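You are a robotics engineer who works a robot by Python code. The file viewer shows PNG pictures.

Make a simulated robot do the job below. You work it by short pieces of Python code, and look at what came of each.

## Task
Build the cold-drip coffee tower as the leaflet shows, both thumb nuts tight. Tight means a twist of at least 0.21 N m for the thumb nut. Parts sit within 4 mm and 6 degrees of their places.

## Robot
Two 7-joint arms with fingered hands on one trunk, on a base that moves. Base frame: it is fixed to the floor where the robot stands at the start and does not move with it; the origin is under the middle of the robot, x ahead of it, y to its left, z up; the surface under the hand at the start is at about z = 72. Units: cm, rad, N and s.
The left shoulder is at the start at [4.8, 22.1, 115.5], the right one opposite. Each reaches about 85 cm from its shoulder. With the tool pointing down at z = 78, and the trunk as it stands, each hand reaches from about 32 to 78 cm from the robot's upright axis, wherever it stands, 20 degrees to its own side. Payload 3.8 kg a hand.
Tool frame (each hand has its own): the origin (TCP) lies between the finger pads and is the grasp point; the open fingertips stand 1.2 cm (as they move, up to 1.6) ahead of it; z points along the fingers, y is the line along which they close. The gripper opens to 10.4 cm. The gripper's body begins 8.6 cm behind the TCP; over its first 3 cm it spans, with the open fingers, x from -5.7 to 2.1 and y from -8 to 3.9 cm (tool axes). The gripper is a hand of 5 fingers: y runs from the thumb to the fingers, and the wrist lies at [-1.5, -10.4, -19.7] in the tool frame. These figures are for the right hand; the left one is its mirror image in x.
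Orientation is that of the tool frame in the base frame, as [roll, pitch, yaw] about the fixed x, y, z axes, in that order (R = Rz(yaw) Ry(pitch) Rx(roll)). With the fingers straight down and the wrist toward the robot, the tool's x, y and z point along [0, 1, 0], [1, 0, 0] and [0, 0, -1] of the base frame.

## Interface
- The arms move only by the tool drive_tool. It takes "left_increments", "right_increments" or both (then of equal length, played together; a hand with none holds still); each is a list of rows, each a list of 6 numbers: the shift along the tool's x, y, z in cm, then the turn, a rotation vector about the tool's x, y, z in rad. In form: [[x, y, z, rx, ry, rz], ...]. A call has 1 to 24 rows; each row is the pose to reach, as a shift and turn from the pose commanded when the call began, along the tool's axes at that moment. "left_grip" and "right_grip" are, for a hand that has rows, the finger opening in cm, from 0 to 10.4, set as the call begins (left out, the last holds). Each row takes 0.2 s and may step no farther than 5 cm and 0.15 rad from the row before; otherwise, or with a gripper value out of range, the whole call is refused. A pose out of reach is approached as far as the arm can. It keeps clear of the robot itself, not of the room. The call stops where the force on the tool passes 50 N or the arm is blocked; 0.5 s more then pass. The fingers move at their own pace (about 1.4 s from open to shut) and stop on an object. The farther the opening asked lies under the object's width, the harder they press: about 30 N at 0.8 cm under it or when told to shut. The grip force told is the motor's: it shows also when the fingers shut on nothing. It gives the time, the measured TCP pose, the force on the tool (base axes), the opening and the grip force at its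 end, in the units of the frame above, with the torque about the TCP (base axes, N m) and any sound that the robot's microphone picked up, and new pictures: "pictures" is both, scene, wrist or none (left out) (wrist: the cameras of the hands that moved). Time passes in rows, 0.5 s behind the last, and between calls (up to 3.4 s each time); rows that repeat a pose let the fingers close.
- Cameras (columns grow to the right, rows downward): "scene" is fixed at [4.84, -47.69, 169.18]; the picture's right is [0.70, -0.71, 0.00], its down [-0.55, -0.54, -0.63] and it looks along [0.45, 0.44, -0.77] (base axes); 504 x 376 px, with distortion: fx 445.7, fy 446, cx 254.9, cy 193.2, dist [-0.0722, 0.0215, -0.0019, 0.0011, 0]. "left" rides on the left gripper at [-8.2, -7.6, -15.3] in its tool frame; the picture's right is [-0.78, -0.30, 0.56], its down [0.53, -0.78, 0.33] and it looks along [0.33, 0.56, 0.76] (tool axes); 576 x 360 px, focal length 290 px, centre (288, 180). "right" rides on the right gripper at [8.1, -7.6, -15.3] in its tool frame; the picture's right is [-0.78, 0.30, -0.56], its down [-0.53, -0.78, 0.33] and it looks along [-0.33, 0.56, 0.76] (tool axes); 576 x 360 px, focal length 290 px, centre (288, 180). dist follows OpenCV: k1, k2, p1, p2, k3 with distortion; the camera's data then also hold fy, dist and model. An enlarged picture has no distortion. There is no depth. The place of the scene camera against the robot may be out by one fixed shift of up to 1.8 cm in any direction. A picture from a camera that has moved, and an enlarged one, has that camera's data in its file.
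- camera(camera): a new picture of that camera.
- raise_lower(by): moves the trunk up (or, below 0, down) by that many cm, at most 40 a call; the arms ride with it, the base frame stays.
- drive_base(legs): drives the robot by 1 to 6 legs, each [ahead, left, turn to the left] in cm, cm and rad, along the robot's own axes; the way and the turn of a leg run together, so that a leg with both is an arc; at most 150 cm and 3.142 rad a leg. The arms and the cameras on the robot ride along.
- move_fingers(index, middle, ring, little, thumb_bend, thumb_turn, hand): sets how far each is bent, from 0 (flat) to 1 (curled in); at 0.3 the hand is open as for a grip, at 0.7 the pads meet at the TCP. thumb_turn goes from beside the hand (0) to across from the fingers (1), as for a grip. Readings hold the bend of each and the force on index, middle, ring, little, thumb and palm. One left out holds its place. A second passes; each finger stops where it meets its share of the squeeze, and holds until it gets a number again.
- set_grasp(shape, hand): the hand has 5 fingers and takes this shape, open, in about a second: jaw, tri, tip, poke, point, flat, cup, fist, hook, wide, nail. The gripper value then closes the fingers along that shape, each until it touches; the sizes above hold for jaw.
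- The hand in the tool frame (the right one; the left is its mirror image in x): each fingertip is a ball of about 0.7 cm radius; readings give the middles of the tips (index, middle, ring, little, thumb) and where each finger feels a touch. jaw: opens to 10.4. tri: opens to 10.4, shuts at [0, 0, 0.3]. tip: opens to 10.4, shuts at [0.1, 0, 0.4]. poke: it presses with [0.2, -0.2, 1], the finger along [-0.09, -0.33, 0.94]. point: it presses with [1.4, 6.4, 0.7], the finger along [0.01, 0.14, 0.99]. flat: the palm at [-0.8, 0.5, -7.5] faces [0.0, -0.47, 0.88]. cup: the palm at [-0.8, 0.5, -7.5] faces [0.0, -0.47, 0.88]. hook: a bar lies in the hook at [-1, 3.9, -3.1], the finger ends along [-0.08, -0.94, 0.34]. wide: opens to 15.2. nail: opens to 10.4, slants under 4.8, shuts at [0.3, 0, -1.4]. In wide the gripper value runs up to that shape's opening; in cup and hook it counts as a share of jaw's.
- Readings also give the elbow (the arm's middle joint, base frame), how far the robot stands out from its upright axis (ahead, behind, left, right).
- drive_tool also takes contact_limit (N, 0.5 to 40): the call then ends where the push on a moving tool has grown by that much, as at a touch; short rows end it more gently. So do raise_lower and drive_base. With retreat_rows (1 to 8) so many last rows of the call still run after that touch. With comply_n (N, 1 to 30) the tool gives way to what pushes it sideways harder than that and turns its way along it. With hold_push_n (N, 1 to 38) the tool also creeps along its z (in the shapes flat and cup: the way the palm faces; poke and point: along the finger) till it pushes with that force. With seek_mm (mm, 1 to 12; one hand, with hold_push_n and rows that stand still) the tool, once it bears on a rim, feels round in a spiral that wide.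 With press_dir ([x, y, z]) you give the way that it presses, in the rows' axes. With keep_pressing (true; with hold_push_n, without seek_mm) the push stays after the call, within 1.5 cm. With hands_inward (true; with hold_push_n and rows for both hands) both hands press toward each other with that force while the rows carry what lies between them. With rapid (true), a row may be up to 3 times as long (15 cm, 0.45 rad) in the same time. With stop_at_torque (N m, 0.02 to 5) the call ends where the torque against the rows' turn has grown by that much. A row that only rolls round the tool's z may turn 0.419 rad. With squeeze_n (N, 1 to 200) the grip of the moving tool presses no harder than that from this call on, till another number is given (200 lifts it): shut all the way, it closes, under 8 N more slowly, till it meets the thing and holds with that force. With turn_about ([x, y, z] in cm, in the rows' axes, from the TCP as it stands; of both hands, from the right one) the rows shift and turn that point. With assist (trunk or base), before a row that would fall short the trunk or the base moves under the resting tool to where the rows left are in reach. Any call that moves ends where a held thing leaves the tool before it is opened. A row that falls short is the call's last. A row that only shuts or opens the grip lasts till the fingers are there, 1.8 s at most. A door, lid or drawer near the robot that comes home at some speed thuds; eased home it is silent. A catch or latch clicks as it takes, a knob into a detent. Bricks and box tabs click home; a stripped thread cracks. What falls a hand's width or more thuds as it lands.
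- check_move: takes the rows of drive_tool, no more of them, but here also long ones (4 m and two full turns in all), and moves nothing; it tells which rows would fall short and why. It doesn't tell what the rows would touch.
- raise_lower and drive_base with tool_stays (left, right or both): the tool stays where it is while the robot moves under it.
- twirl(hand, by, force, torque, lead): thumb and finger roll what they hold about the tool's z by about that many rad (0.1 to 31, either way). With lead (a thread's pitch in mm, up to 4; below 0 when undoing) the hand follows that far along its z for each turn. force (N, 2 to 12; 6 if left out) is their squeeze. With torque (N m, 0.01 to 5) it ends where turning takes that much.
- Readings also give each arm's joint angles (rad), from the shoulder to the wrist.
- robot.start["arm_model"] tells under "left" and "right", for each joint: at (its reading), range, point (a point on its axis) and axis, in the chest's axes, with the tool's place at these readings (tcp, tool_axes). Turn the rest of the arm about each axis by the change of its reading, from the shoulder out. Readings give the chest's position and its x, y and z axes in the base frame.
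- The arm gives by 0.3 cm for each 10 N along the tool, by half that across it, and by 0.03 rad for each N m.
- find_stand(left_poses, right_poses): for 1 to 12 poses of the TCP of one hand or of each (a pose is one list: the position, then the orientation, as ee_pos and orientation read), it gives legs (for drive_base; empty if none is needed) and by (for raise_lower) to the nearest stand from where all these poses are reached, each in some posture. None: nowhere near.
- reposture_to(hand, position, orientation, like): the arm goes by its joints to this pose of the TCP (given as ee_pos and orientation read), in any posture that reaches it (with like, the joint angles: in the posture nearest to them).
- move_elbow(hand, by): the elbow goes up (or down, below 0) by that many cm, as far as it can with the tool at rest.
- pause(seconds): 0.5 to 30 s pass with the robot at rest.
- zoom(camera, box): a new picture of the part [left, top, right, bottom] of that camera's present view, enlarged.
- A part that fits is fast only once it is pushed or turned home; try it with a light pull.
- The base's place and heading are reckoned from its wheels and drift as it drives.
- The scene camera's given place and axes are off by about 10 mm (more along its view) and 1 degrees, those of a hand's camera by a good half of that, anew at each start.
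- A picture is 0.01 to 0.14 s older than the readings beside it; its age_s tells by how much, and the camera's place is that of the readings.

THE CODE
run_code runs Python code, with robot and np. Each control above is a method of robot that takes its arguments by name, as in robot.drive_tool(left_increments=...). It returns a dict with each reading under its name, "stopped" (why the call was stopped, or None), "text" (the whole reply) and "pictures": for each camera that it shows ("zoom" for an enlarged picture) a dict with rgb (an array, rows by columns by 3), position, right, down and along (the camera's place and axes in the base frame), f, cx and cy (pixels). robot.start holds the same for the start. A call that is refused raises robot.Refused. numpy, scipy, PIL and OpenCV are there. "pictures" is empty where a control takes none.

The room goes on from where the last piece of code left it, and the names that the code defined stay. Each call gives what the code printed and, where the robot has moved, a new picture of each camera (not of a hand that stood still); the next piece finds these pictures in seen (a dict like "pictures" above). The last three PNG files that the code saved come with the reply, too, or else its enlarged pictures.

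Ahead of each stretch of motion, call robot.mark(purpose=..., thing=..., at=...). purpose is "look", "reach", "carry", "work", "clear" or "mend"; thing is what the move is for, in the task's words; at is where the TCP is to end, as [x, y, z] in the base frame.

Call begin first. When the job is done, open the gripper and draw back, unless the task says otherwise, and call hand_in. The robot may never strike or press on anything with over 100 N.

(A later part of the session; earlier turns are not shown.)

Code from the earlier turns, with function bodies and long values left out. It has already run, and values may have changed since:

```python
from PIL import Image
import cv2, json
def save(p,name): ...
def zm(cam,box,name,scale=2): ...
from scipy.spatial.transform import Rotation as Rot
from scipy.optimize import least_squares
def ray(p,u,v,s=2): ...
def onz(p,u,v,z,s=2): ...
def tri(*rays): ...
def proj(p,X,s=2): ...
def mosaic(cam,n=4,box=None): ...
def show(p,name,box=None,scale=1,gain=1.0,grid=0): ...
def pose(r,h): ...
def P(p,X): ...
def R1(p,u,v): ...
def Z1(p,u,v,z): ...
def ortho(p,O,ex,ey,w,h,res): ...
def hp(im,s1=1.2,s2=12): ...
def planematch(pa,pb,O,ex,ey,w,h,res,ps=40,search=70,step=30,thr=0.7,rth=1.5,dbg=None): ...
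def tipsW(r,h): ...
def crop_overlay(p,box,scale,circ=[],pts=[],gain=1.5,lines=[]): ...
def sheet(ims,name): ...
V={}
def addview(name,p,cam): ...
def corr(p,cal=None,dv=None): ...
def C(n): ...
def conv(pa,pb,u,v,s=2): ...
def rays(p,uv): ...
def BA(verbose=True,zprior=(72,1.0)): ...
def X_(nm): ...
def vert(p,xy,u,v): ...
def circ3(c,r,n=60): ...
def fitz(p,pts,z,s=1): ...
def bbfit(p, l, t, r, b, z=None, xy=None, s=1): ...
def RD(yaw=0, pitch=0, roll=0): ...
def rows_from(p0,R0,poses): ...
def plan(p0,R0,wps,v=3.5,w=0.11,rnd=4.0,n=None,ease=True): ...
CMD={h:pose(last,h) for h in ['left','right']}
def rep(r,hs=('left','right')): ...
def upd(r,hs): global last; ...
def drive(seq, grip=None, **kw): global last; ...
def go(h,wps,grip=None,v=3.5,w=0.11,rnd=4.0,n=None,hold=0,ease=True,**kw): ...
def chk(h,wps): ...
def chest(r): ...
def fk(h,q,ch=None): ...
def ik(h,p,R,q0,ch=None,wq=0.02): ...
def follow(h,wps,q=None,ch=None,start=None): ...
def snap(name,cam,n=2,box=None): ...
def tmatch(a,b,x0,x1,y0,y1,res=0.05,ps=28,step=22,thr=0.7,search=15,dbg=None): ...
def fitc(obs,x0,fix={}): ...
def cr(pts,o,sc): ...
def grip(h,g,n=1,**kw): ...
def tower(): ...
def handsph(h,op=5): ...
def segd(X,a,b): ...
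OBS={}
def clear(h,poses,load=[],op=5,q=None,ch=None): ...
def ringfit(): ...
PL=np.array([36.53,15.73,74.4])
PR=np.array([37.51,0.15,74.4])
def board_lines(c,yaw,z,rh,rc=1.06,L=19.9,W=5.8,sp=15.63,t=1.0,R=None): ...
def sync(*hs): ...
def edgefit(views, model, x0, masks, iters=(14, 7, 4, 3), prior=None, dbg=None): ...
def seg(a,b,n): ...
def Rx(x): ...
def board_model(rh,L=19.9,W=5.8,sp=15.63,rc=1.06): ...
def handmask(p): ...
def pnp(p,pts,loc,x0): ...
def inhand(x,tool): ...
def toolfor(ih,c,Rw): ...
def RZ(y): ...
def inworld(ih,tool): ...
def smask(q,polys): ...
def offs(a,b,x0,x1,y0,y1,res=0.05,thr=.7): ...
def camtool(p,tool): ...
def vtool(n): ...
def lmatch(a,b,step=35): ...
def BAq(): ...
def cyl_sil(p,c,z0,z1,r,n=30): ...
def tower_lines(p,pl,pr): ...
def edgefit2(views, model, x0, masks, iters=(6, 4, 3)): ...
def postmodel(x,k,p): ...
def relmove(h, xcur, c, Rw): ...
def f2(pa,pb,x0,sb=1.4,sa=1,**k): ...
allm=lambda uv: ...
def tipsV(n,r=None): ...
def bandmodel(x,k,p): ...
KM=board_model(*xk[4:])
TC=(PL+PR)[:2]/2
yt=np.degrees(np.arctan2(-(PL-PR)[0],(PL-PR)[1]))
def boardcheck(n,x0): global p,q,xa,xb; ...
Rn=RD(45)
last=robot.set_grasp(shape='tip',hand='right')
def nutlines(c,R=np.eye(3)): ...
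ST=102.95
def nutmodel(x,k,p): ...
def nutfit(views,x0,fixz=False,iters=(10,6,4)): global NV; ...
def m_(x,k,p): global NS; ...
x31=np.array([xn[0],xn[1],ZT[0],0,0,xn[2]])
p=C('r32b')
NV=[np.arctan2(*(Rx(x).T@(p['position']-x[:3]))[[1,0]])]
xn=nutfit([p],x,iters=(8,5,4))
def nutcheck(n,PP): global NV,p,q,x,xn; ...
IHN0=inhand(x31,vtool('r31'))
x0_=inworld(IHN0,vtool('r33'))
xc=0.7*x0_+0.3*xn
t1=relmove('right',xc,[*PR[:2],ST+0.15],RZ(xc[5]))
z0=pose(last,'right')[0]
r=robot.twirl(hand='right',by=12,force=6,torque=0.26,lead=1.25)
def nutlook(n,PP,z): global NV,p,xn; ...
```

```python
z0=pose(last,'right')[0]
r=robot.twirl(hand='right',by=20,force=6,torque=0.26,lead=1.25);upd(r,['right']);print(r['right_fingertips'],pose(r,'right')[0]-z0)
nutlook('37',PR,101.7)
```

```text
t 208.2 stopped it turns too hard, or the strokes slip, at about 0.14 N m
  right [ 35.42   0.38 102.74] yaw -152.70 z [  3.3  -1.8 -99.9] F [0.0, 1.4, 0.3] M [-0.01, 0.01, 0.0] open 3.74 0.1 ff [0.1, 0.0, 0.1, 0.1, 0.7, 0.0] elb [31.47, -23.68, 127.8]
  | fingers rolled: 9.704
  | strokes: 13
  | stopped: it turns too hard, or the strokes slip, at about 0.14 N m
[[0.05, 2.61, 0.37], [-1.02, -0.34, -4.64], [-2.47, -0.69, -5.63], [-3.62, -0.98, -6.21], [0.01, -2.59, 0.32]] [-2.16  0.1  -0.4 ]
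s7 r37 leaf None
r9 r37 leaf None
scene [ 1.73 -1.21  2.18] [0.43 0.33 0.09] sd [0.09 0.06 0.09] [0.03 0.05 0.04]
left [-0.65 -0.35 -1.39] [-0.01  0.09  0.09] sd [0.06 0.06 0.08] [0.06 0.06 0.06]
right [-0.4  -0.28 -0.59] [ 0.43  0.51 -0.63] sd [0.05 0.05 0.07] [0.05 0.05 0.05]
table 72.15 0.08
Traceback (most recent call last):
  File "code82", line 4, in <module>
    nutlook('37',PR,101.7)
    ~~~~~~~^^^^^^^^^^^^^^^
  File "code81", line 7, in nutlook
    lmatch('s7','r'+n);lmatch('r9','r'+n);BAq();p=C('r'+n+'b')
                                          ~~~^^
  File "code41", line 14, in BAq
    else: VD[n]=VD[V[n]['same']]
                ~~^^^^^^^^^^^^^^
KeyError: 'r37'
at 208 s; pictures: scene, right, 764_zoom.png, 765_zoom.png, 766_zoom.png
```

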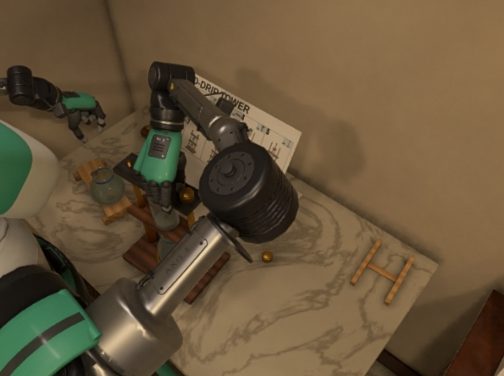

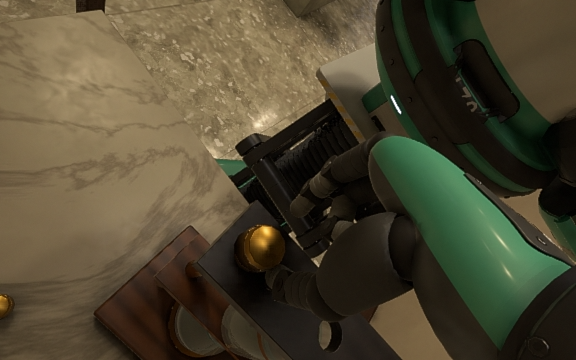

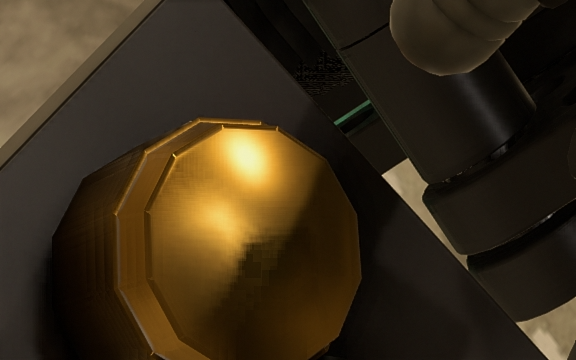

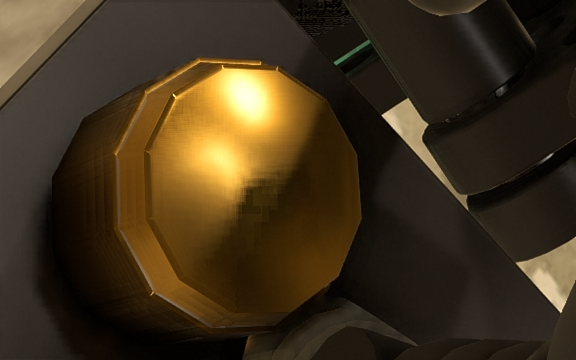

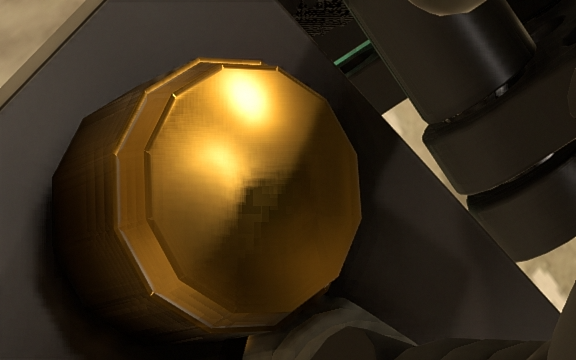

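```python
print(last['text'])
V['r37b'].pop('same')
q=snap('s37','scene',4,[100,130,250,310])
cs=np.array([[43.97,19.04,74.4],[45.36,-2.67,74.4],[29.85,-3.62,74.4],[28.28,17.94,74.4],[43.97,19.04,74.4]])
Image.fromarray(crop_overlay(q,[0,0,q['rgb'].shape[1],q['rgb'].shape[0]],1.4,lines=KM(np.r_[TC,101.7,0,0,yt])+[cs,circ3([*PR[:2],103.6],1.24)],gain=1.7)).save('a.png')
p=C('r37');Image.fromarray(crop_overlay(p,[400,400,1200,p['rgb'].shape[0]],1.2,[(x,.6) for x in tipsV('r37')],lines=KM(np.r_[TC,101.7,0,0,yt])+[circ3([*PR[:2],103.6],1.24),circ3([*PR[:2],101.7],1.38)],gain=1.7)).save('b.png')
print(tipsW(last,'right'))
```

```text
time: 208.2
left_ee_pos: [38.2, 37.81, 93.94]
left_orientation: [3.141, 0.004, 1.654]
left_wrist_force: [-0.8, -0.1, 0.2]
left_mean force: [-0.08, -0.09, -0.07]
left_moment: [0.02, 0.03, 0.0]
left_opening: 3.13
left_gripper_force: 0.0
left_shape: tip
left_bend: [0.57, 0.93, 0.95, 0.96, 0.58, 1.0]
left_finger forces: [0.1, 0.0, 0.0, 0.0, 0.1, 0.0]
left_fingertips: [[0.02, 2.3, 0.38], [0.79, -0.38, -4.76], [2.47, -0.65, -5.47], [3.76, -0.85, -6.26], [0.0, -2.39, 0.36]]
left_joint angles: [1.445, 1.936, -1.457, 2.393, 1.133, -0.892, 0.719]
left_elbow: [-2.76, 50.33, 118.65]
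right_ee_pos: [35.42, 0.38, 102.74]
right_orientation: [-3.12, -0.031, -1.095]
right_wrist_force: [0.0, 1.4, 0.3]
right_mean force: [-0.31, 0.63, 0.17]
right_moment: [-0.01, 0.01, 0.0]
right_opening: 3.74
right_gripper_force: 0.1
right_shape: tip
right_bend: [0.55, 0.93, 0.95, 0.97, 0.56, 1.0]
right_finger forces: [0.1, 0.0, 0.1, 0.1, 0.7, 0.0]
right_fingertips: [[0.05, 2.61, 0.37], [-1.02, -0.34, -4.64], [-2.47, -0.69, -5.63], [-3.62, -0.98, -6.21], [0.01, -2.59, 0.32]]
right_touch: [-, -, -, -, [0.59, -2.18, 0.37]]
right_joint angles: [2.128, 0.147, -1.864, 1.532, -0.695, 1.836, 0.833]
right_elbow: [31.47, -23.68, 127.8]
trunk travel left (down, up): [-23.9, 21.7]
robot x, y, heading: [0.0, -0.12, 0.002]
stands out: [48.9, 31.6, 57.0, 30.7]
chest position: [0.55, -0.05, 116.8]
chest axes: [[0.9922, 0.0, -0.1247], [0.0, 1.0, -0.0002], [0.1247, 0.0002, 0.9922]]
fingers rolled: 9.704
strokes: 13
stopped: it turns too hard, or the strokes slip, at about 0.14 N m
[[ 33.14  -0.87 102.32]
 [ 35.1    1.52 107.35]
 [ 34.71   2.99 108.3 ]
 [ 34.43   4.16 108.85]
 [ 37.74   1.55 102.48]]
at 208 s; pictures: a.png, b.png
```

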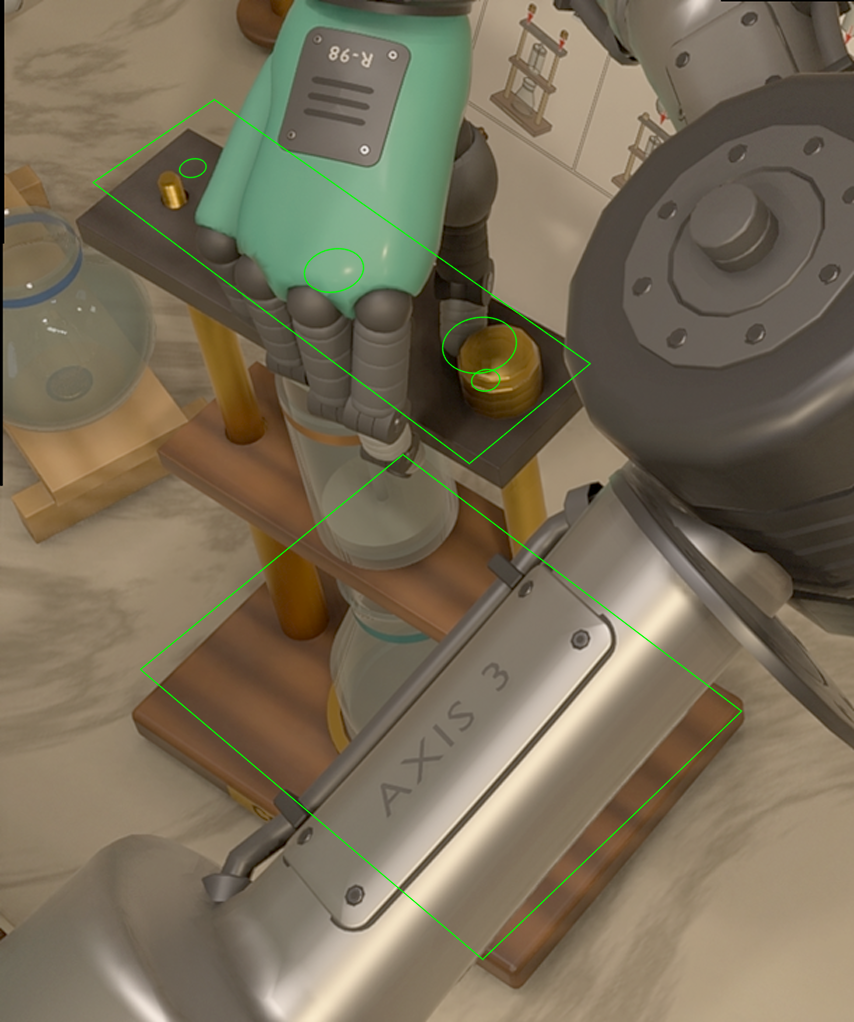

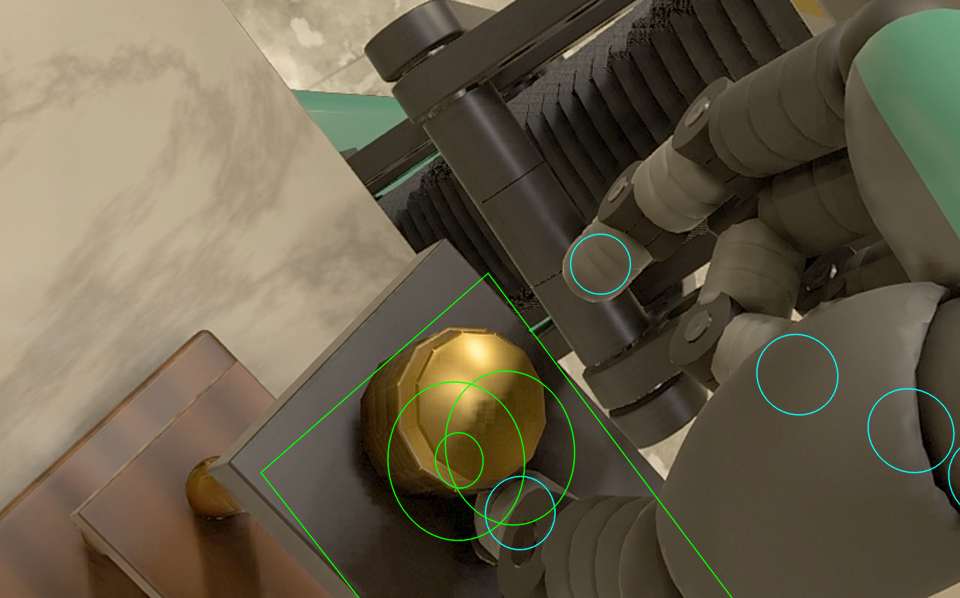

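```python
q=C('s37')
x=np.r_[TC,101.7,0,0,yt]
cn=np.array([Z1(q,u/1.4,v/1.4,74.4) for u,v in [(133,712),(515,976),(744,707)]]);print(cn)
loc=np.array([[-2.87,9.98,0],[2.87,9.98,0],[-2.87,-9.98,0]])
so=least_squares(lambda y:(P(q,np.r_[y[:2],101.7]+loc@RZ(y[2]).T)-np.array([(77,221),(188,129),(503,484)])/1.4).ravel(),[*TC,yt]);print(so.x,so.fun)
TC2,yt2=so.x[:2],so.x[2];PR2=TC2-7.81*RZ(yt2)[:2,1];print(PR2)
sync('right');p0,R0=CMD['right']
Rs=RD(30);ph=np.r_[PR2,106.5]
ps=[(p0+[0,0,z],R0) for z in (0.8,2.2,3.6)]
mid=[(p0+[0,0,4]+(ph-p0-[0,0,4])*u,RD(-152.7+182.7*u)) for u in (1/3,2/3,1)]
ps+=plan(*ps[-1],mid,v=3,w=0.135,rnd=0)
print(len(ps));chk('right',[ps[i] for i in range(0,len(ps),2)]+[ps[-1]]);clear('right',ps,op=3.7);
```

```text
[[26.77 16.35 74.4 ]
 [30.29 -5.12 74.4 ]
 [45.58 -2.59 74.4 ]]
[36.27  7.    9.19] [ 0.78  2.87  2.72  2.88 -3.14 -4.37]
[37.52 -0.71]
29
right hand would fall short: row 15, 16 (row 15: joint 1, 7 at its end (1 is at the shoulder); short by 0.2 cm and 0.489 rad; another posture of the arm reaches the last pose; with assist the robot looks for a place from which the rows are in reach)
right fingertips at the last pose, as now bent (base frame): [[39.8, 0.6, 106.3], [37.8, -1.6, 111.4], [38.2, -3.2, 112.3], [38.6, -4.3, 112.9], [35.3, -2.0, 106.4]]
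{'PL': (12.1, 9, 6), 'PR': (0.1, 0, 6), 'wall': (29.4, 7, 12), 'ikerr': (-0.0, 28, 0), 'leaf': (28.5, 28, 8), 'globe': (33.2, 0, 9), 'cyl': (7.3, 0, 6), 'br0': (14.2, 0, 7), 'br1': (14.1, 0, 6), 'br2': (14.2, 0, 6), 'bk0': (1.1, 0, 7), 'bk1': (0.5, 0, 6), 'bk2': (1.3, 0, 6)} qmin [ 2.13  0.06 -1.86  1.5  -1.76  1.19 -2.  ] qmax [ 2.3   0.75 -1.67  2.32 -0.65  2.01  0.84]
at 208 s; pictures: scene
```

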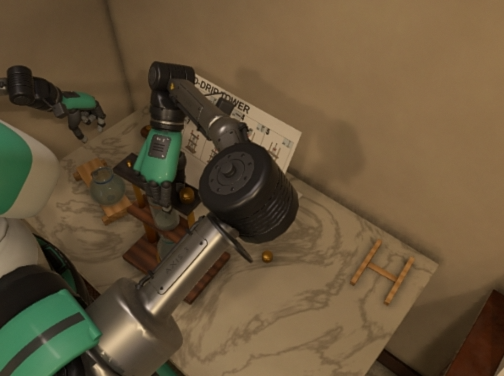

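```python
qa,e=ik('right',p0+[0,0,7.5],R0,np.array(last['right_joint angles']));print(qa,e)
qb,e=ik('right',np.r_[PR2,110.0],Rs,np.array([1.9,1.05,-1.5,2.3,-1.8,1.4,-2.0]));print(qb,e,fk('right',qb)[2][3])
for u in np.linspace(0,1,9):
    a,b,pts=fk('right',qa+(qb-qa)*u);print(a,b[:,2],pts[3])
chk('right',[(p0+[0,0,4],R0),(p0+[0,0,7.5],R0)])
```

```text
[ 2.22  0.14 -1.79  1.45 -0.6   1.97  0.85] 4.2692557820642075e-06
[ 2.    0.73 -1.39  2.26 -1.71  1.39 -2.07] 7.122337182773667e-06 [ 26.85 -39.57 123.98]
[ 35.42   0.38 110.24] [ 0.03 -0.02 -1.  ] [ 30.15 -23.32 130.55]
[ 36.23   1.09 108.81] [ 0.01  0.21 -0.98] [ 30.32 -25.48 129.88]
[ 36.68   1.84 108.02] [-0.06  0.39 -0.92] [ 30.33 -27.62 129.15]
[ 36.79   2.38 107.75] [-0.17  0.48 -0.86] [ 30.17 -29.74 128.36]
[ 36.66   2.53 107.83] [-0.28  0.48 -0.83] [ 29.85 -31.82 127.52]
[ 36.49   2.21 108.11] [-0.36  0.41 -0.84] [ 29.35 -33.86 126.65]
[ 36.48   1.47 108.5 ] [-0.34  0.28 -0.9 ] [ 28.69 -35.84 125.76]
[ 36.81   0.44 109.07] [-0.23  0.13 -0.97] [ 27.85 -37.74 124.87]
[ 37.52  -0.71 110.  ] [-0.  0. -1.] [ 26.85 -39.57 123.98]
every row is in reach
right fingertips at the last pose, as now bent (base frame): [[33.2, -0.8, 110.0], [35.2, 1.4, 115.1], [34.8, 3.0, 116.0], [34.4, 4.1, 116.6], [37.8, 1.6, 110.2]]
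at 208 s; pictures: scene
```

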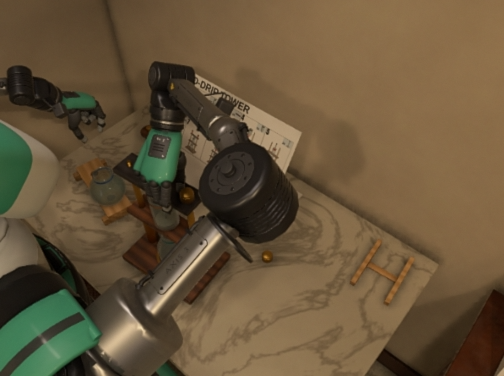

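```python
robot.mark(purpose='mend',thing='thumb nut',at=[float(PR2[0]),float(PR2[1]),103.0])
r=go('right',[(p0+[0,0,7.5],R0)],v=2.2)
qb,e=ik('right',np.r_[PR2,109.5],Rs,np.array([1.7,0.7,-1.2,2.26,-1.9,1.5,-2.0]));print(qb,fk('right',qb)[2][3])
def eul(R): return [float(a) for a in Rot.from_matrix(R).as_euler('xyz')]
r=robot.reposture_to(hand='right',position=[float(PR2[0]),float(PR2[1]),109.5],orientation=eul(Rs),like=[float(a) for a in qb]);upd(r,['right']);print(r['right_joint angles'],r['chest position'])
last=robot.set_grasp(shape='tri',hand='right')
p=snap('r38','right',3);q=snap('s38','scene',5,[100,130,250,310])
lmatch('s7','r38');lmatch('r9','r38');tmatch('s0','r38',25,70,-20,48);BAq();p=C('r38');q=C('s38')
x=np.r_[TC2,101.7,0,0,yt2]
Image.fromarray(crop_overlay(p,[0,100,1100,1080],0.9,lines=KM(x),gain=1.8)).save('a.png')
Image.fromarray(crop_overlay(q,[0,0,q['rgb'].shape[1],q['rgb'].shape[0]],1.1,lines=KM(x),gain=1.7)).save('b.png')
```

```text
t 209.8 stopped None
  right [ 35.39   0.51 110.24] yaw -152.82 z [  3.3  -1.5 -99.9] F [0.8, -0.2, -0.3] M [0.04, 0.01, -0.01] open 3.72 0.1 ff [0.0, 0.0, 0.0, 0.1, 0.0, 0.1] elb [30.3, -23.22, 130.35]
  | right joints allow a turn about the tool's z of: [2.443, -3.84]
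[ 1.75  0.68 -1.18  2.27 -1.82  1.55 -2.1 ] [ 28.76 -38.47 118.83]
t 213.4 stopped None
  right [ 37.51  -0.68 109.42] yaw 29.86 z [  -0.1   -0.3 -100. ] F [-0.7, 0.4, 0.6] M [-0.01, 0.01, -0.01] open 3.72 0.1 ff [0.0, 0.0, 0.1, 0.0, 0.1, 0.0] elb [28.81, -38.59, 119.01]
[1.742, 0.684, -1.178, 2.278, -1.831, 1.555, -2.098] [0.59, -0.03, 117.09]
s7 r38 leaf 169
r9 r38 leaf 151
s0 r38 57
scene [ 1.77 -1.23  2.18] [0.41 0.31 0.1 ] sd [0.09 0.06 0.09] [0.03 0.04 0.04]
left [-0.67 -0.35 -1.39] [-0.03  0.11  0.1 ] sd [0.06 0.06 0.08] [0.06 0.06 0.06]
right [-0.41 -0.28 -0.6 ] [ 0.42  0.51 -0.63] sd [0.05 0.05 0.07] [0.05 0.05 0.05]
table 72.16 0.08
[('s7r35', 0.008), ('r9r35', 0.008), ('s7r36', 0.008), ('r9r36', 0.007), ('s7r38', 0.008), ('r9r38', 0.006)]
at 214 s; pictures: scene, right, a.png, b.png
```

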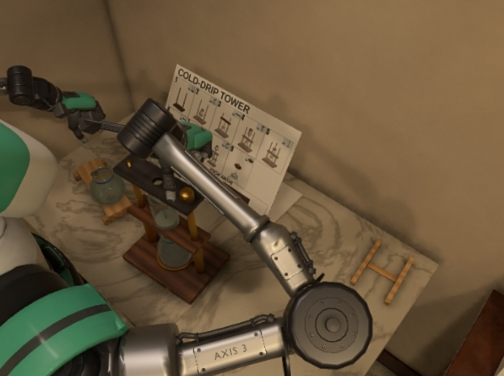

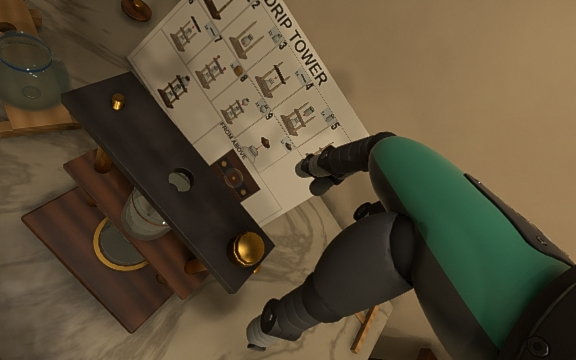

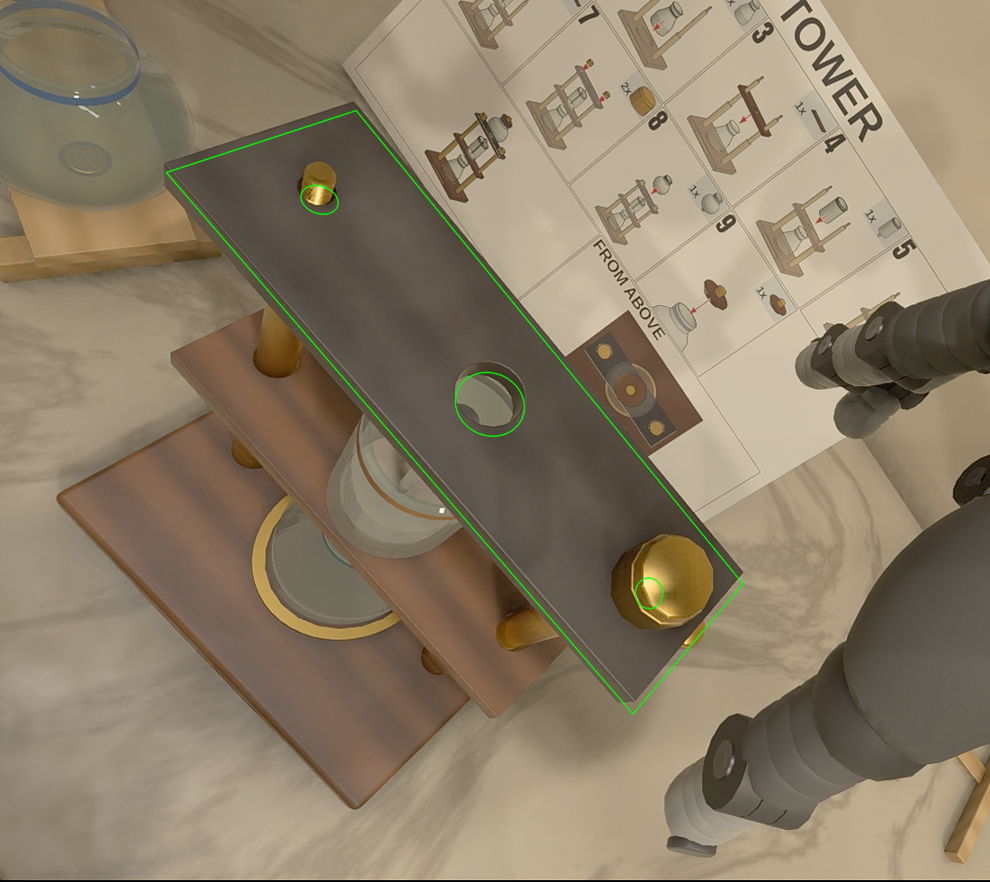

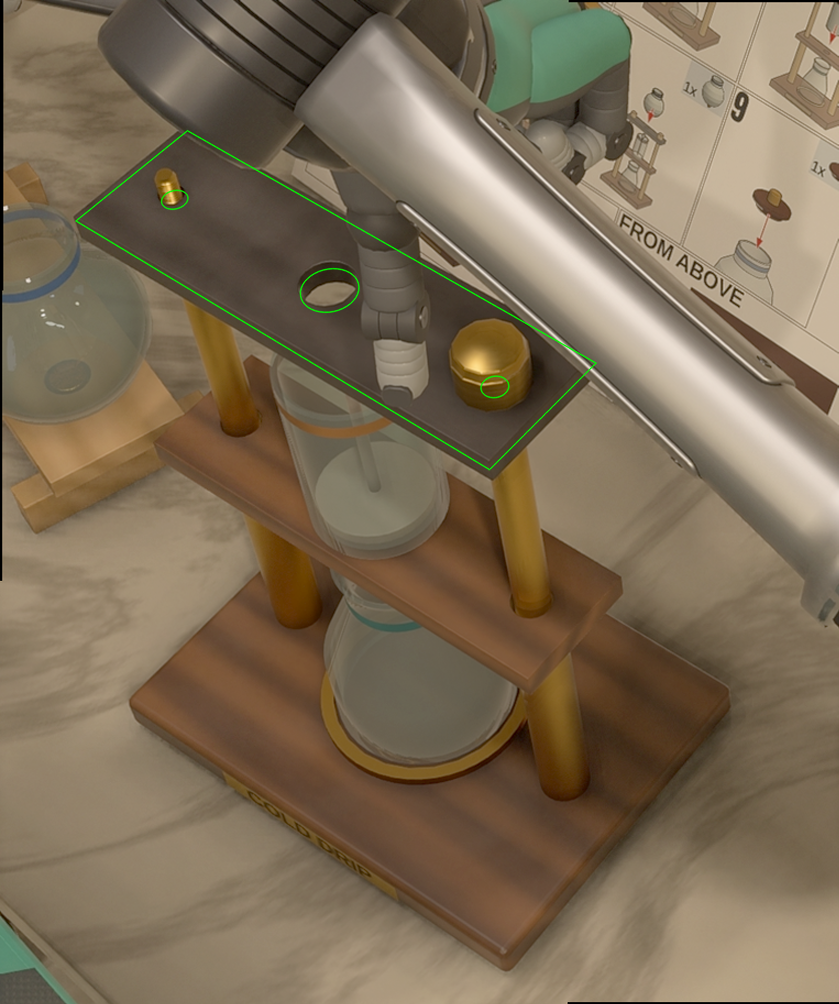

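```python
def towerfit(p,q,x0,polyq=[]):
    x=edgefit([p,q],lambda y:KM(np.r_[y[:3],0,0,y[3]]),[*x0[:3],x0[5]],[handmask(p),smask(q,polyq)],iters=(12,6,4,3));return np.r_[x[:3],0,0,x[3]]
a_=tri(R1(p,319/.9,100+174/.9),R1(q,165/1.1,176/1.1));n_=tri(R1(p,676/.9,100+577/.9),R1(q,490/1.1,349/1.1));print(a_,n_)
PL2=a_[0][:2];PR2=n_[0][:2];TC2=(PL2+PR2)/2;yt2=np.degrees(np.arctan2(-(PL2-PR2)[0],(PL2-PR2)[1]));print(np.linalg.norm(PL2-PR2),TC2,yt2)
xw=towerfit(p,q,np.r_[TC2,101.7,0,0,yt2]);print(xw)
CMD['right']=vtool('r38');print(CMD['right'][0])
pn=np.r_[PR2,103.0]-0.05*Rs[:,0]
r=go('right',[(pn+[0,0,3],Rs),(pn,Rs)],grip=4.2,n=8,rnd=1)
p=snap('r39','right',3);lmatch('s7','r39');lmatch('r38','r39');BAq();p=C('r39');t=tipsV('r39');print(t[[0,1,4]],last['right_fingertips'])
Image.fromarray(crop_overlay(p,[700,520,1060,920],2,[(x,.6) for x in t],lines=nutlines([*PR2,101.7]),gain=1.7)).save('a.png')
```

```text
(array([ 35. ,  14.9, 102.8]), [0.03, 0.03]) (array([ 37.7 ,  -0.51, 103.45]), [0.01, 0.01])
15.648044548534335 [36.35  7.2 ] 9.922028165017622
edgefit n [316, 303] med 0.47 sd [0.   0.   0.01 0.03]
[ 36.39   7.28 101.75   0.     0.     9.62]
[ 37.46  -0.76 109.55]
t 216.3 stopped None
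  right [ 37.63  -0.49 102.86] yaw 30.49 z [   0.2   -0.2 -100. ] F [-0.6, -0.5, 0.8] M [0.0, -0.06, 0.0] open 4.04 0.1 ff [0.2, 1.0, 0.1, 0.0, 0.0, 0.1] elb [28.36, -39.21, 115.78]
  | right joints allow a turn about the tool's z of: [5.76, -0.698]
s7 r39 leaf 122
r38 r39 leaf 129
scene [ 1.77 -1.23  2.18] [0.41 0.31 0.1 ] sd [0.09 0.06 0.09] [0.03 0.04 0.04]
left [-0.67 -0.35 -1.39] [-0.03  0.11  0.1 ] sd [0.06 0.06 0.08] [0.06 0.06 0.06]
right [-0.41 -0.28 -0.6 ] [ 0.42  0.5  -0.63] sd [0.05 0.05 0.07] [0.05 0.05 0.05]
table 72.15 0.08
[('s7r36', 0.008), ('r9r36', 0.007), ('s7r38', 0.008), ('r9r38', 0.006), ('s7r39', 0.008), ('r38r39', 0.004)]
[[ 39.55   1.61 102.64]
 [ 40.45   0.09 102.76]
 [ 35.1   -2.1  102.76]] [[0.9, 2.77, 0.45], [-0.87, 2.78, 0.33], [-2.59, -0.63, -5.47], [-3.67, -0.8, -6.16], [-0.06, -2.94, 0.32]]
at 216 s; pictures: scene, right, a.png
```

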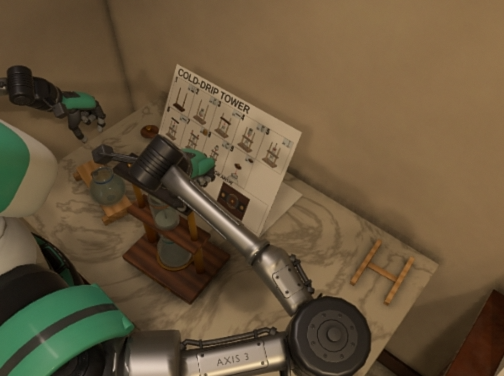

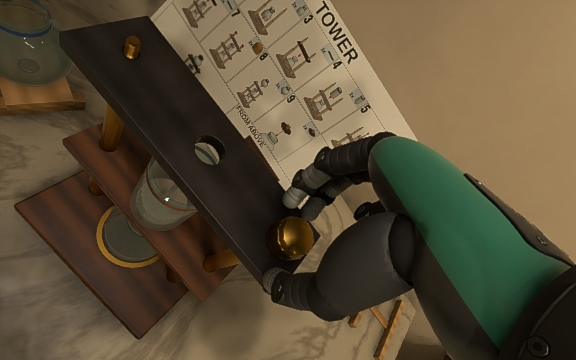

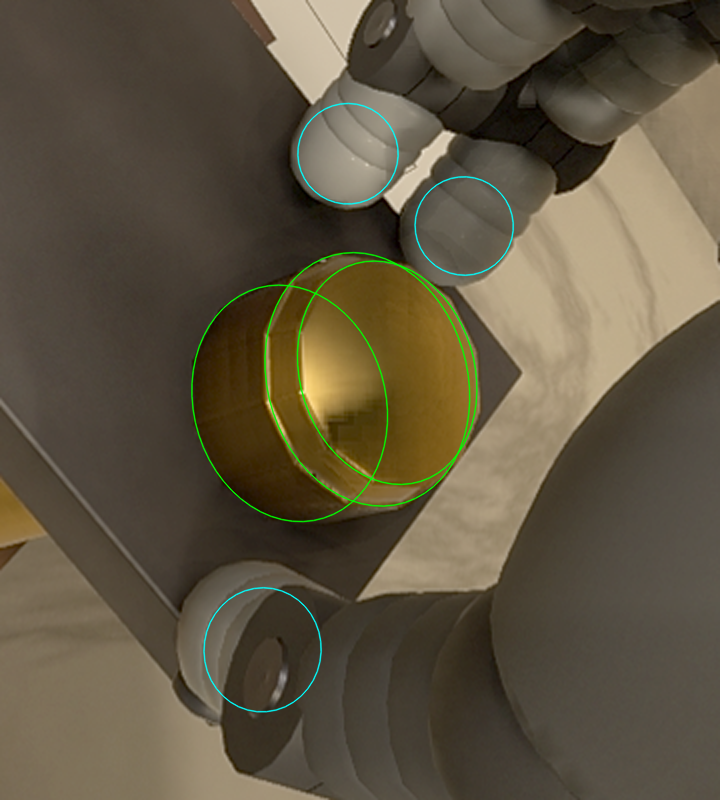

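```python
print(last.get('right_touch'))
sync('right');p0,R0=CMD['right']
r=drive({'right':[(p0+[0.05,0,0.25],R0)]*7},{'right':0.5},squeeze_n=32)
print(r['right_fingertips'],r.get('right_touch'),r.get('right_mean force'))
p=snap('r40','right',2)
show(p,'a.png',box=[100,0,750,718],gain=1.7,scale=1.2)
```

```text
[None, [-1.34, 2.65, 1.14], None, None, None]
t 217.9 stopped None
  right [ 37.57  -0.72 103.12] yaw 30.38 z [  -0.2   -0.4 -100. ] F [-2.7, -2.1, -0.2] M [0.01, -0.03, -0.04] open 1.98 30.1 ff [12.8, 11.5, 0.1, 0.0, 26.4, 0.1] elb [28.36, -39.21, 115.78]
  | right joints allow a turn about the tool's z of: [5.76, -0.698]
[[0.94, 1.81, 0.28], [-1.02, 1.61, 0.35], [-2.44, -0.72, -6.33], [-3.64, -0.66, -6.88], [0.01, -1.68, 0.26]] [[0.69, 1.43, 0.37], [-0.61, 1.31, 0.44], None, None, [-0.05, -1.22, 0.24]] [-1.49, -0.96, 0.2]
at 218 s; pictures: scene, right, a.png
```

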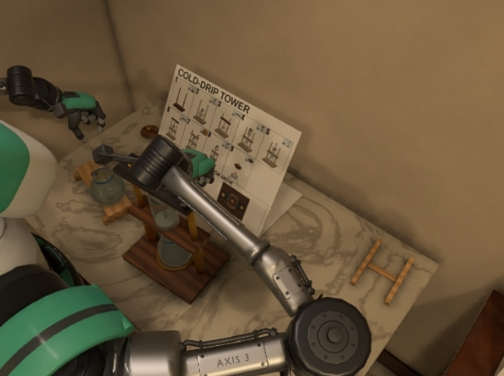

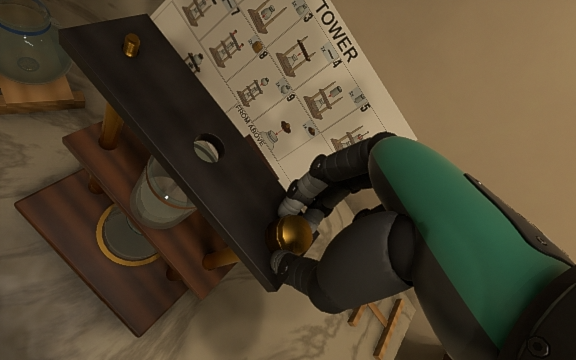

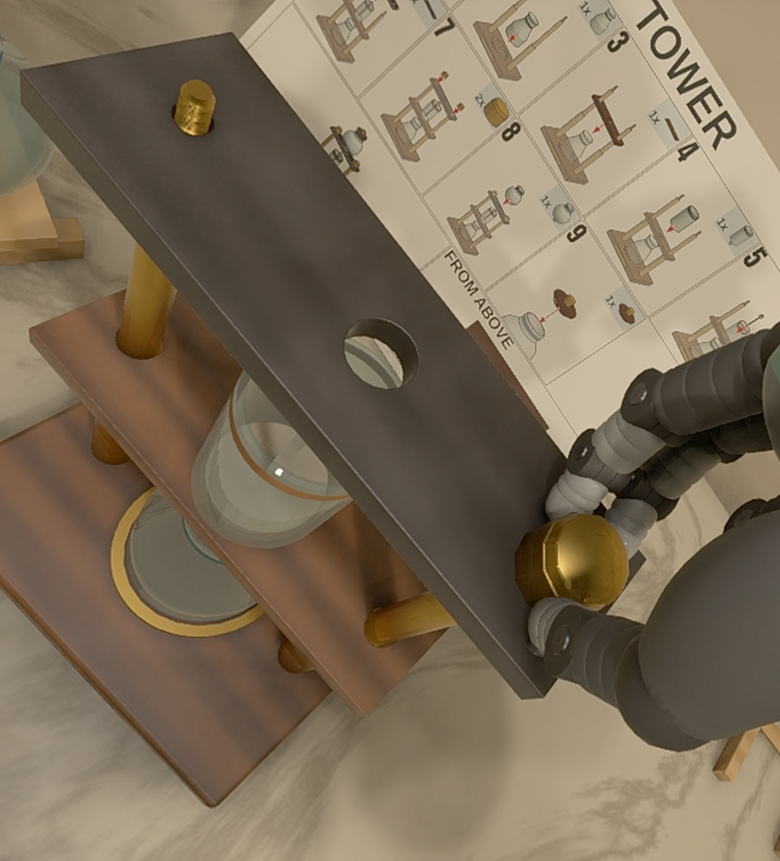

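```python
robot.mark(purpose='work',thing='thumb nut',at=[37.6,-0.6,103.1])
def turn(h,total,n,tq,shift=(0,0,0)):
    sync(h);p0,R0=CMD[h]
    ps=[(p0+np.array(shift),R0)]+[(p0+np.array(shift),RZ(-np.degrees(total*(i+1)/n))@R0) for i in range(n)]
    r=drive({h:ps},stop_at_torque=tq)
    print(r[h+'_fingertips'],r.get(h+'_touch'));return r
r=turn('right',0.4,12,0.26,(-0.08,-0.06,0))
def towerlook(n):
    global p,q
    p=snap('r'+n,'right',2);q=snap('s'+n,'scene',4,[110,215,236,309])
    cs=np.array([[7.85,10.9,0],[7.85,-10.9,0],[-7.85,-10.9,0],[-7.85,10.9,0],[7.85,10.9,0]])@RZ(xw[5]).T+[*xw[:2],74.4]
    sheet([crop_overlay(p,[100,0,750,718],0.9,gain=1.7),crop_overlay(q,[0,0,504,376],1.3,gain=1.7,lines=[cs])],'a.png')
towerlook('41')
```

```text
t 222.4 stopped None
  right [ 37.53  -0.63 102.91] yaw 7.92 z [  -0.6    0.4 -100. ] F [-3.0, 1.6, 0.3] M [0.03, -0.01, 0.21] open 1.91 29.9 ff [16.0, 9.9, 0.1, 0.1, 25.5, 0.1] elb [30.17, -35.79, 116.69]
  | right joints allow a turn about the tool's z of: [5.411, -1.047]
[[0.92, 1.71, 0.42], [-0.89, 1.56, 0.29], [-2.48, -0.47, -6.61], [-3.69, -0.53, -7.13], [0.11, -1.71, 0.18]] [[0.69, 1.49, 0.41], [-0.72, 1.28, 0.46], None, None, [0.01, -1.22, 0.17]]
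at 222 s; pictures: scene, right, a.png
```

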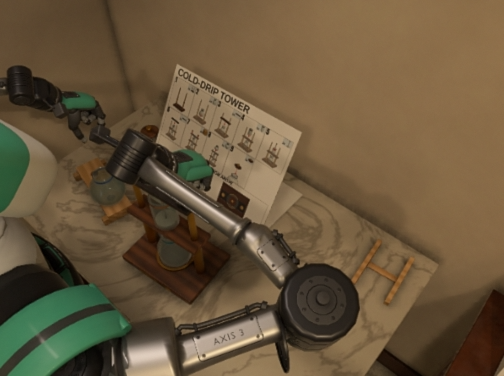

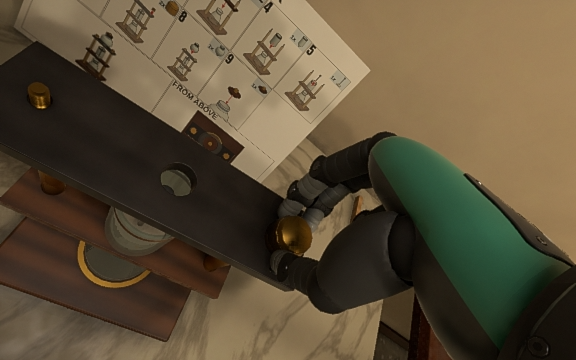

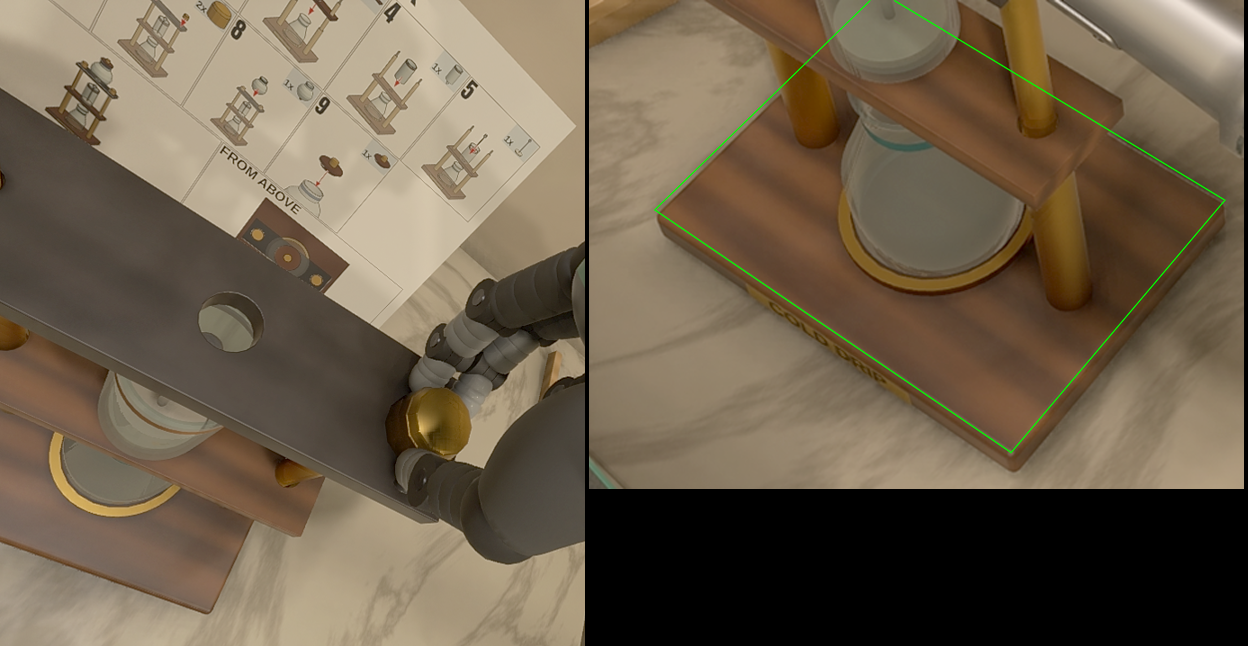

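```python
a1=crop_overlay(C('r40'),[510,400,660,550],4,gain=1.7);a2=crop_overlay(C('r41'),[510,400,660,550],4,gain=1.7)
r=turn('right',0.25,8,0.08,(-0.08,0.04,0))
ms=[r['right_moment'][2]]
for i in range(2):
    last=robot.pause(seconds=0.5);ms.append(last['right_moment'][2])
print(ms,last['right_mean force'])
towerlook('42')
sheet([cv2.resize(a,(400,400)) for a in (a1,a2,crop_overlay(C('r42'),[510,400,660,550],4,gain=1.7))],'b.png')
```

```text
t 224.6 stopped None
  right [ 37.49  -0.41 103.06] yaw -6.29 z [  -0.2    0.5 -100. ] F [-1.3, 1.9, 0.1] M [0.0, 0.0, 0.31] open 1.87 30.4 ff [17.6, 12.5, 0.0, 0.0, 27.1, 0.0] elb [30.79, -33.91, 121.94]
  | right joints allow a turn about the tool's z of: [5.061, -1.222]
[[0.89, 1.59, 0.34], [-0.77, 1.78, 0.31], [-2.48, -0.47, -6.61], [-3.69, -0.53, -7.13], [-0.1, -1.67, 0.18]] [[0.68, 1.33, 0.25], [-0.63, 1.3, 0.4], None, None, [-0.04, -1.24, 0.18]]
[0.31, 0.29, 0.28] [-1.2, 0.11, -0.25]
at 226 s; pictures: scene, right, a.png, b.png
```

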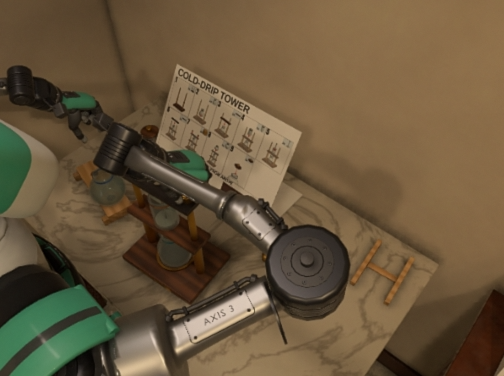

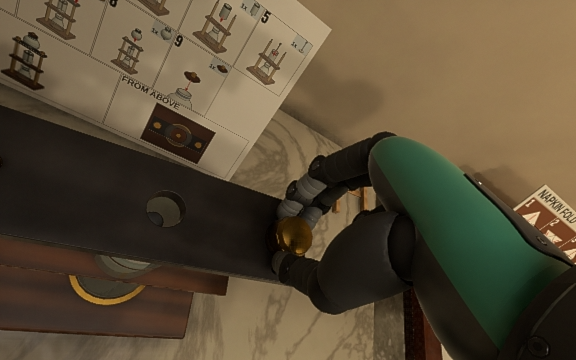

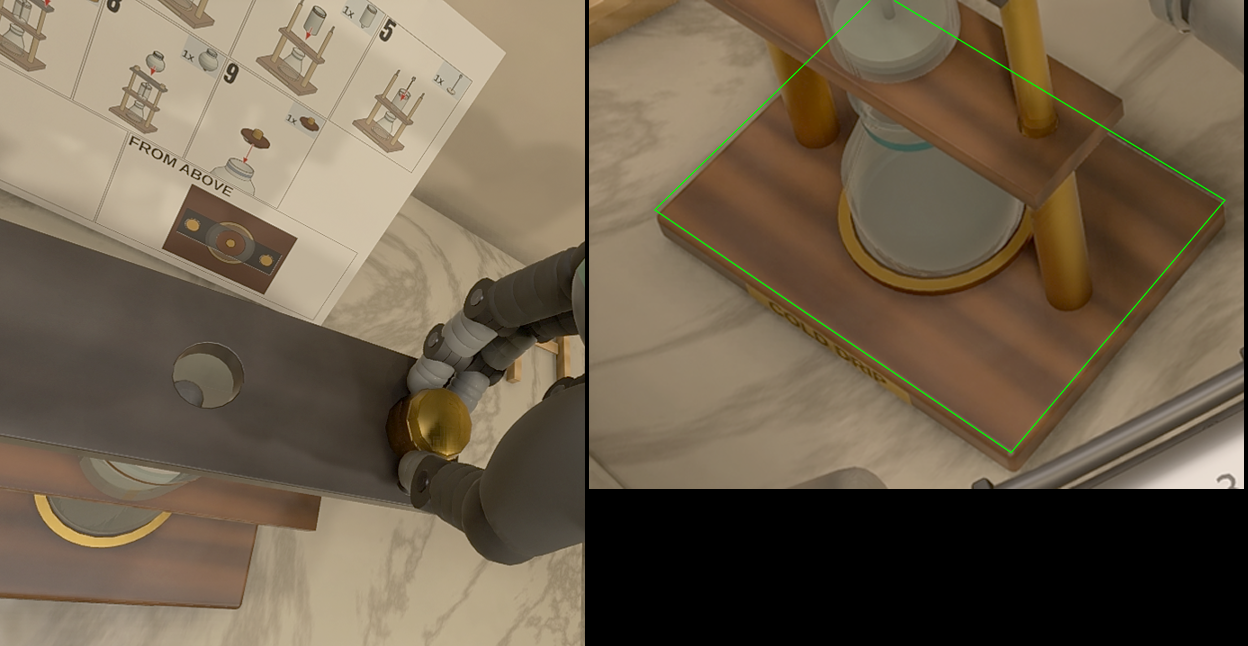

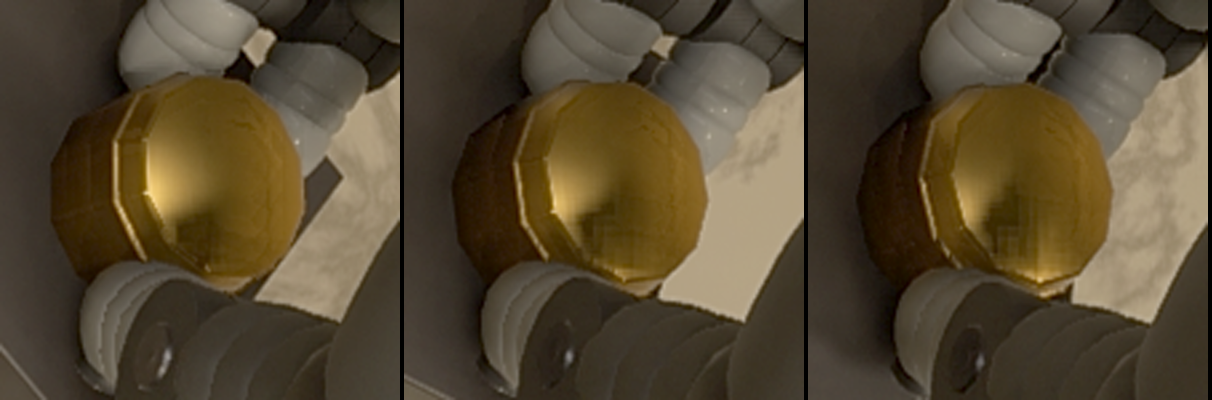

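```python
def settower(xw):
    global TC,yt
    TC=xw[:2].copy();yt=xw[5];ey_=RZ(yt)[:,1];ex_=RZ(yt)[:,0]
    PL[:2]=TC+7.81*ey_[:2];PR[:2]=TC-7.81*ey_[:2]
    for nm,z in [('br',87.6),('bk',101.2)]:
        for j,sx in enumerate([-2.4,0,2.4]): OBS[nm+str(j)]=(np.r_[TC,z]+sx*ex_-9.5*ey_,np.r_[TC,z]+sx*ex_+9.5*ey_,0.7)
    OBS['cyl']=([*TC,90],[*TC,94.3],2.9)
settower(xw)
robot.mark(purpose='clear',thing='thumb nut',at=[37.5,-0.5,107.5])
r=grip('right',4.2)
sync('right');p0,R0=CMD['right']
r=go('right',[(p0+[0,0,4.5],RD(2))],n=4)
last=robot.set_grasp(shape='tip',hand='right')
NB=tri(R1(C('s0d'),405/1.5,130/1.5),R1(C('r0'),402,1010))[0];print(NB)
sync('right');p0,R0=CMD['right']
wps=[([45,-8,107],RD(30)),([52,-10,92],Rn),([*NB[:2],76.3],Rn)]
chk('right',wps+[([*NB[:2],73.4],Rn)]);ps=plan(p0,R0,wps,v=3.3);print(len(ps));clear('right',ps+[(np.r_[NB[:2],73.4],Rn)],op=4.4);
```

```text
t 227.1 stopped None
  right [ 37.55  -0.58 103.17] yaw -6.81 z [  -0.4    0.6 -100. ] F [-0.8, -0.3, -0.8] M [0.0, 0.03, 0.03] open 4.38 0.1 ff [0.0, 0.0, 0.1, 0.0, 0.1, 0.0] elb [30.73, -33.35, 122.0]
  | right joints allow a turn about the tool's z of: [5.061, -1.222]
t 228.3 stopped None
  right [ 37.68  -0.49 107.71] yaw 1.62 z [   0.3    0.1 -100. ] F [-0.1, -0.2, -1.0] M [0.01, -0.02, -0.02] open 4.36 0.0 ff [0.1, 0.1, 0.0, 0.0, 0.1, 0.0] elb [29.98, -34.67, 123.54]
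  | right joints allow a turn about the tool's z of: [5.061, -1.222]
[52.33 -8.7  73.92]
every row is in reach
right fingertips at the last pose, as now bent (base frame): [[56.3, -4.6, 73.2], [52.7, -9.7, 77.9], [53.6, -11.0, 78.9], [54.3, -11.8, 79.6], [48.2, -12.9, 73.3]]
17
{'PL': (15.4, 0, 6), 'PR': (4.0, 1, 6), 'wall': (20.8, 17, 11), 'ikerr': (-0.0, 17, 0), 'leaf': (2.0, 17, 10), 'globe': (35.2, 17, 12), 'cyl': (10.4, 17, 12), 'br0': (4.2, 17, 12), 'br1': (3.4, 17, 12), 'br2': (3.4, 17, 12), 'bk0': (4.5, 12, 12), 'bk1': (3.8, 12, 12), 'bk2': (3.8, 12, 12)} qmin [ 1.25  0.6  -1.66  1.59 -2.08  0.56 -2.91] qmax [ 1.94  0.96 -1.37  2.27 -1.79  1.68 -1.58]
at 229 s; pictures: scene, right
```

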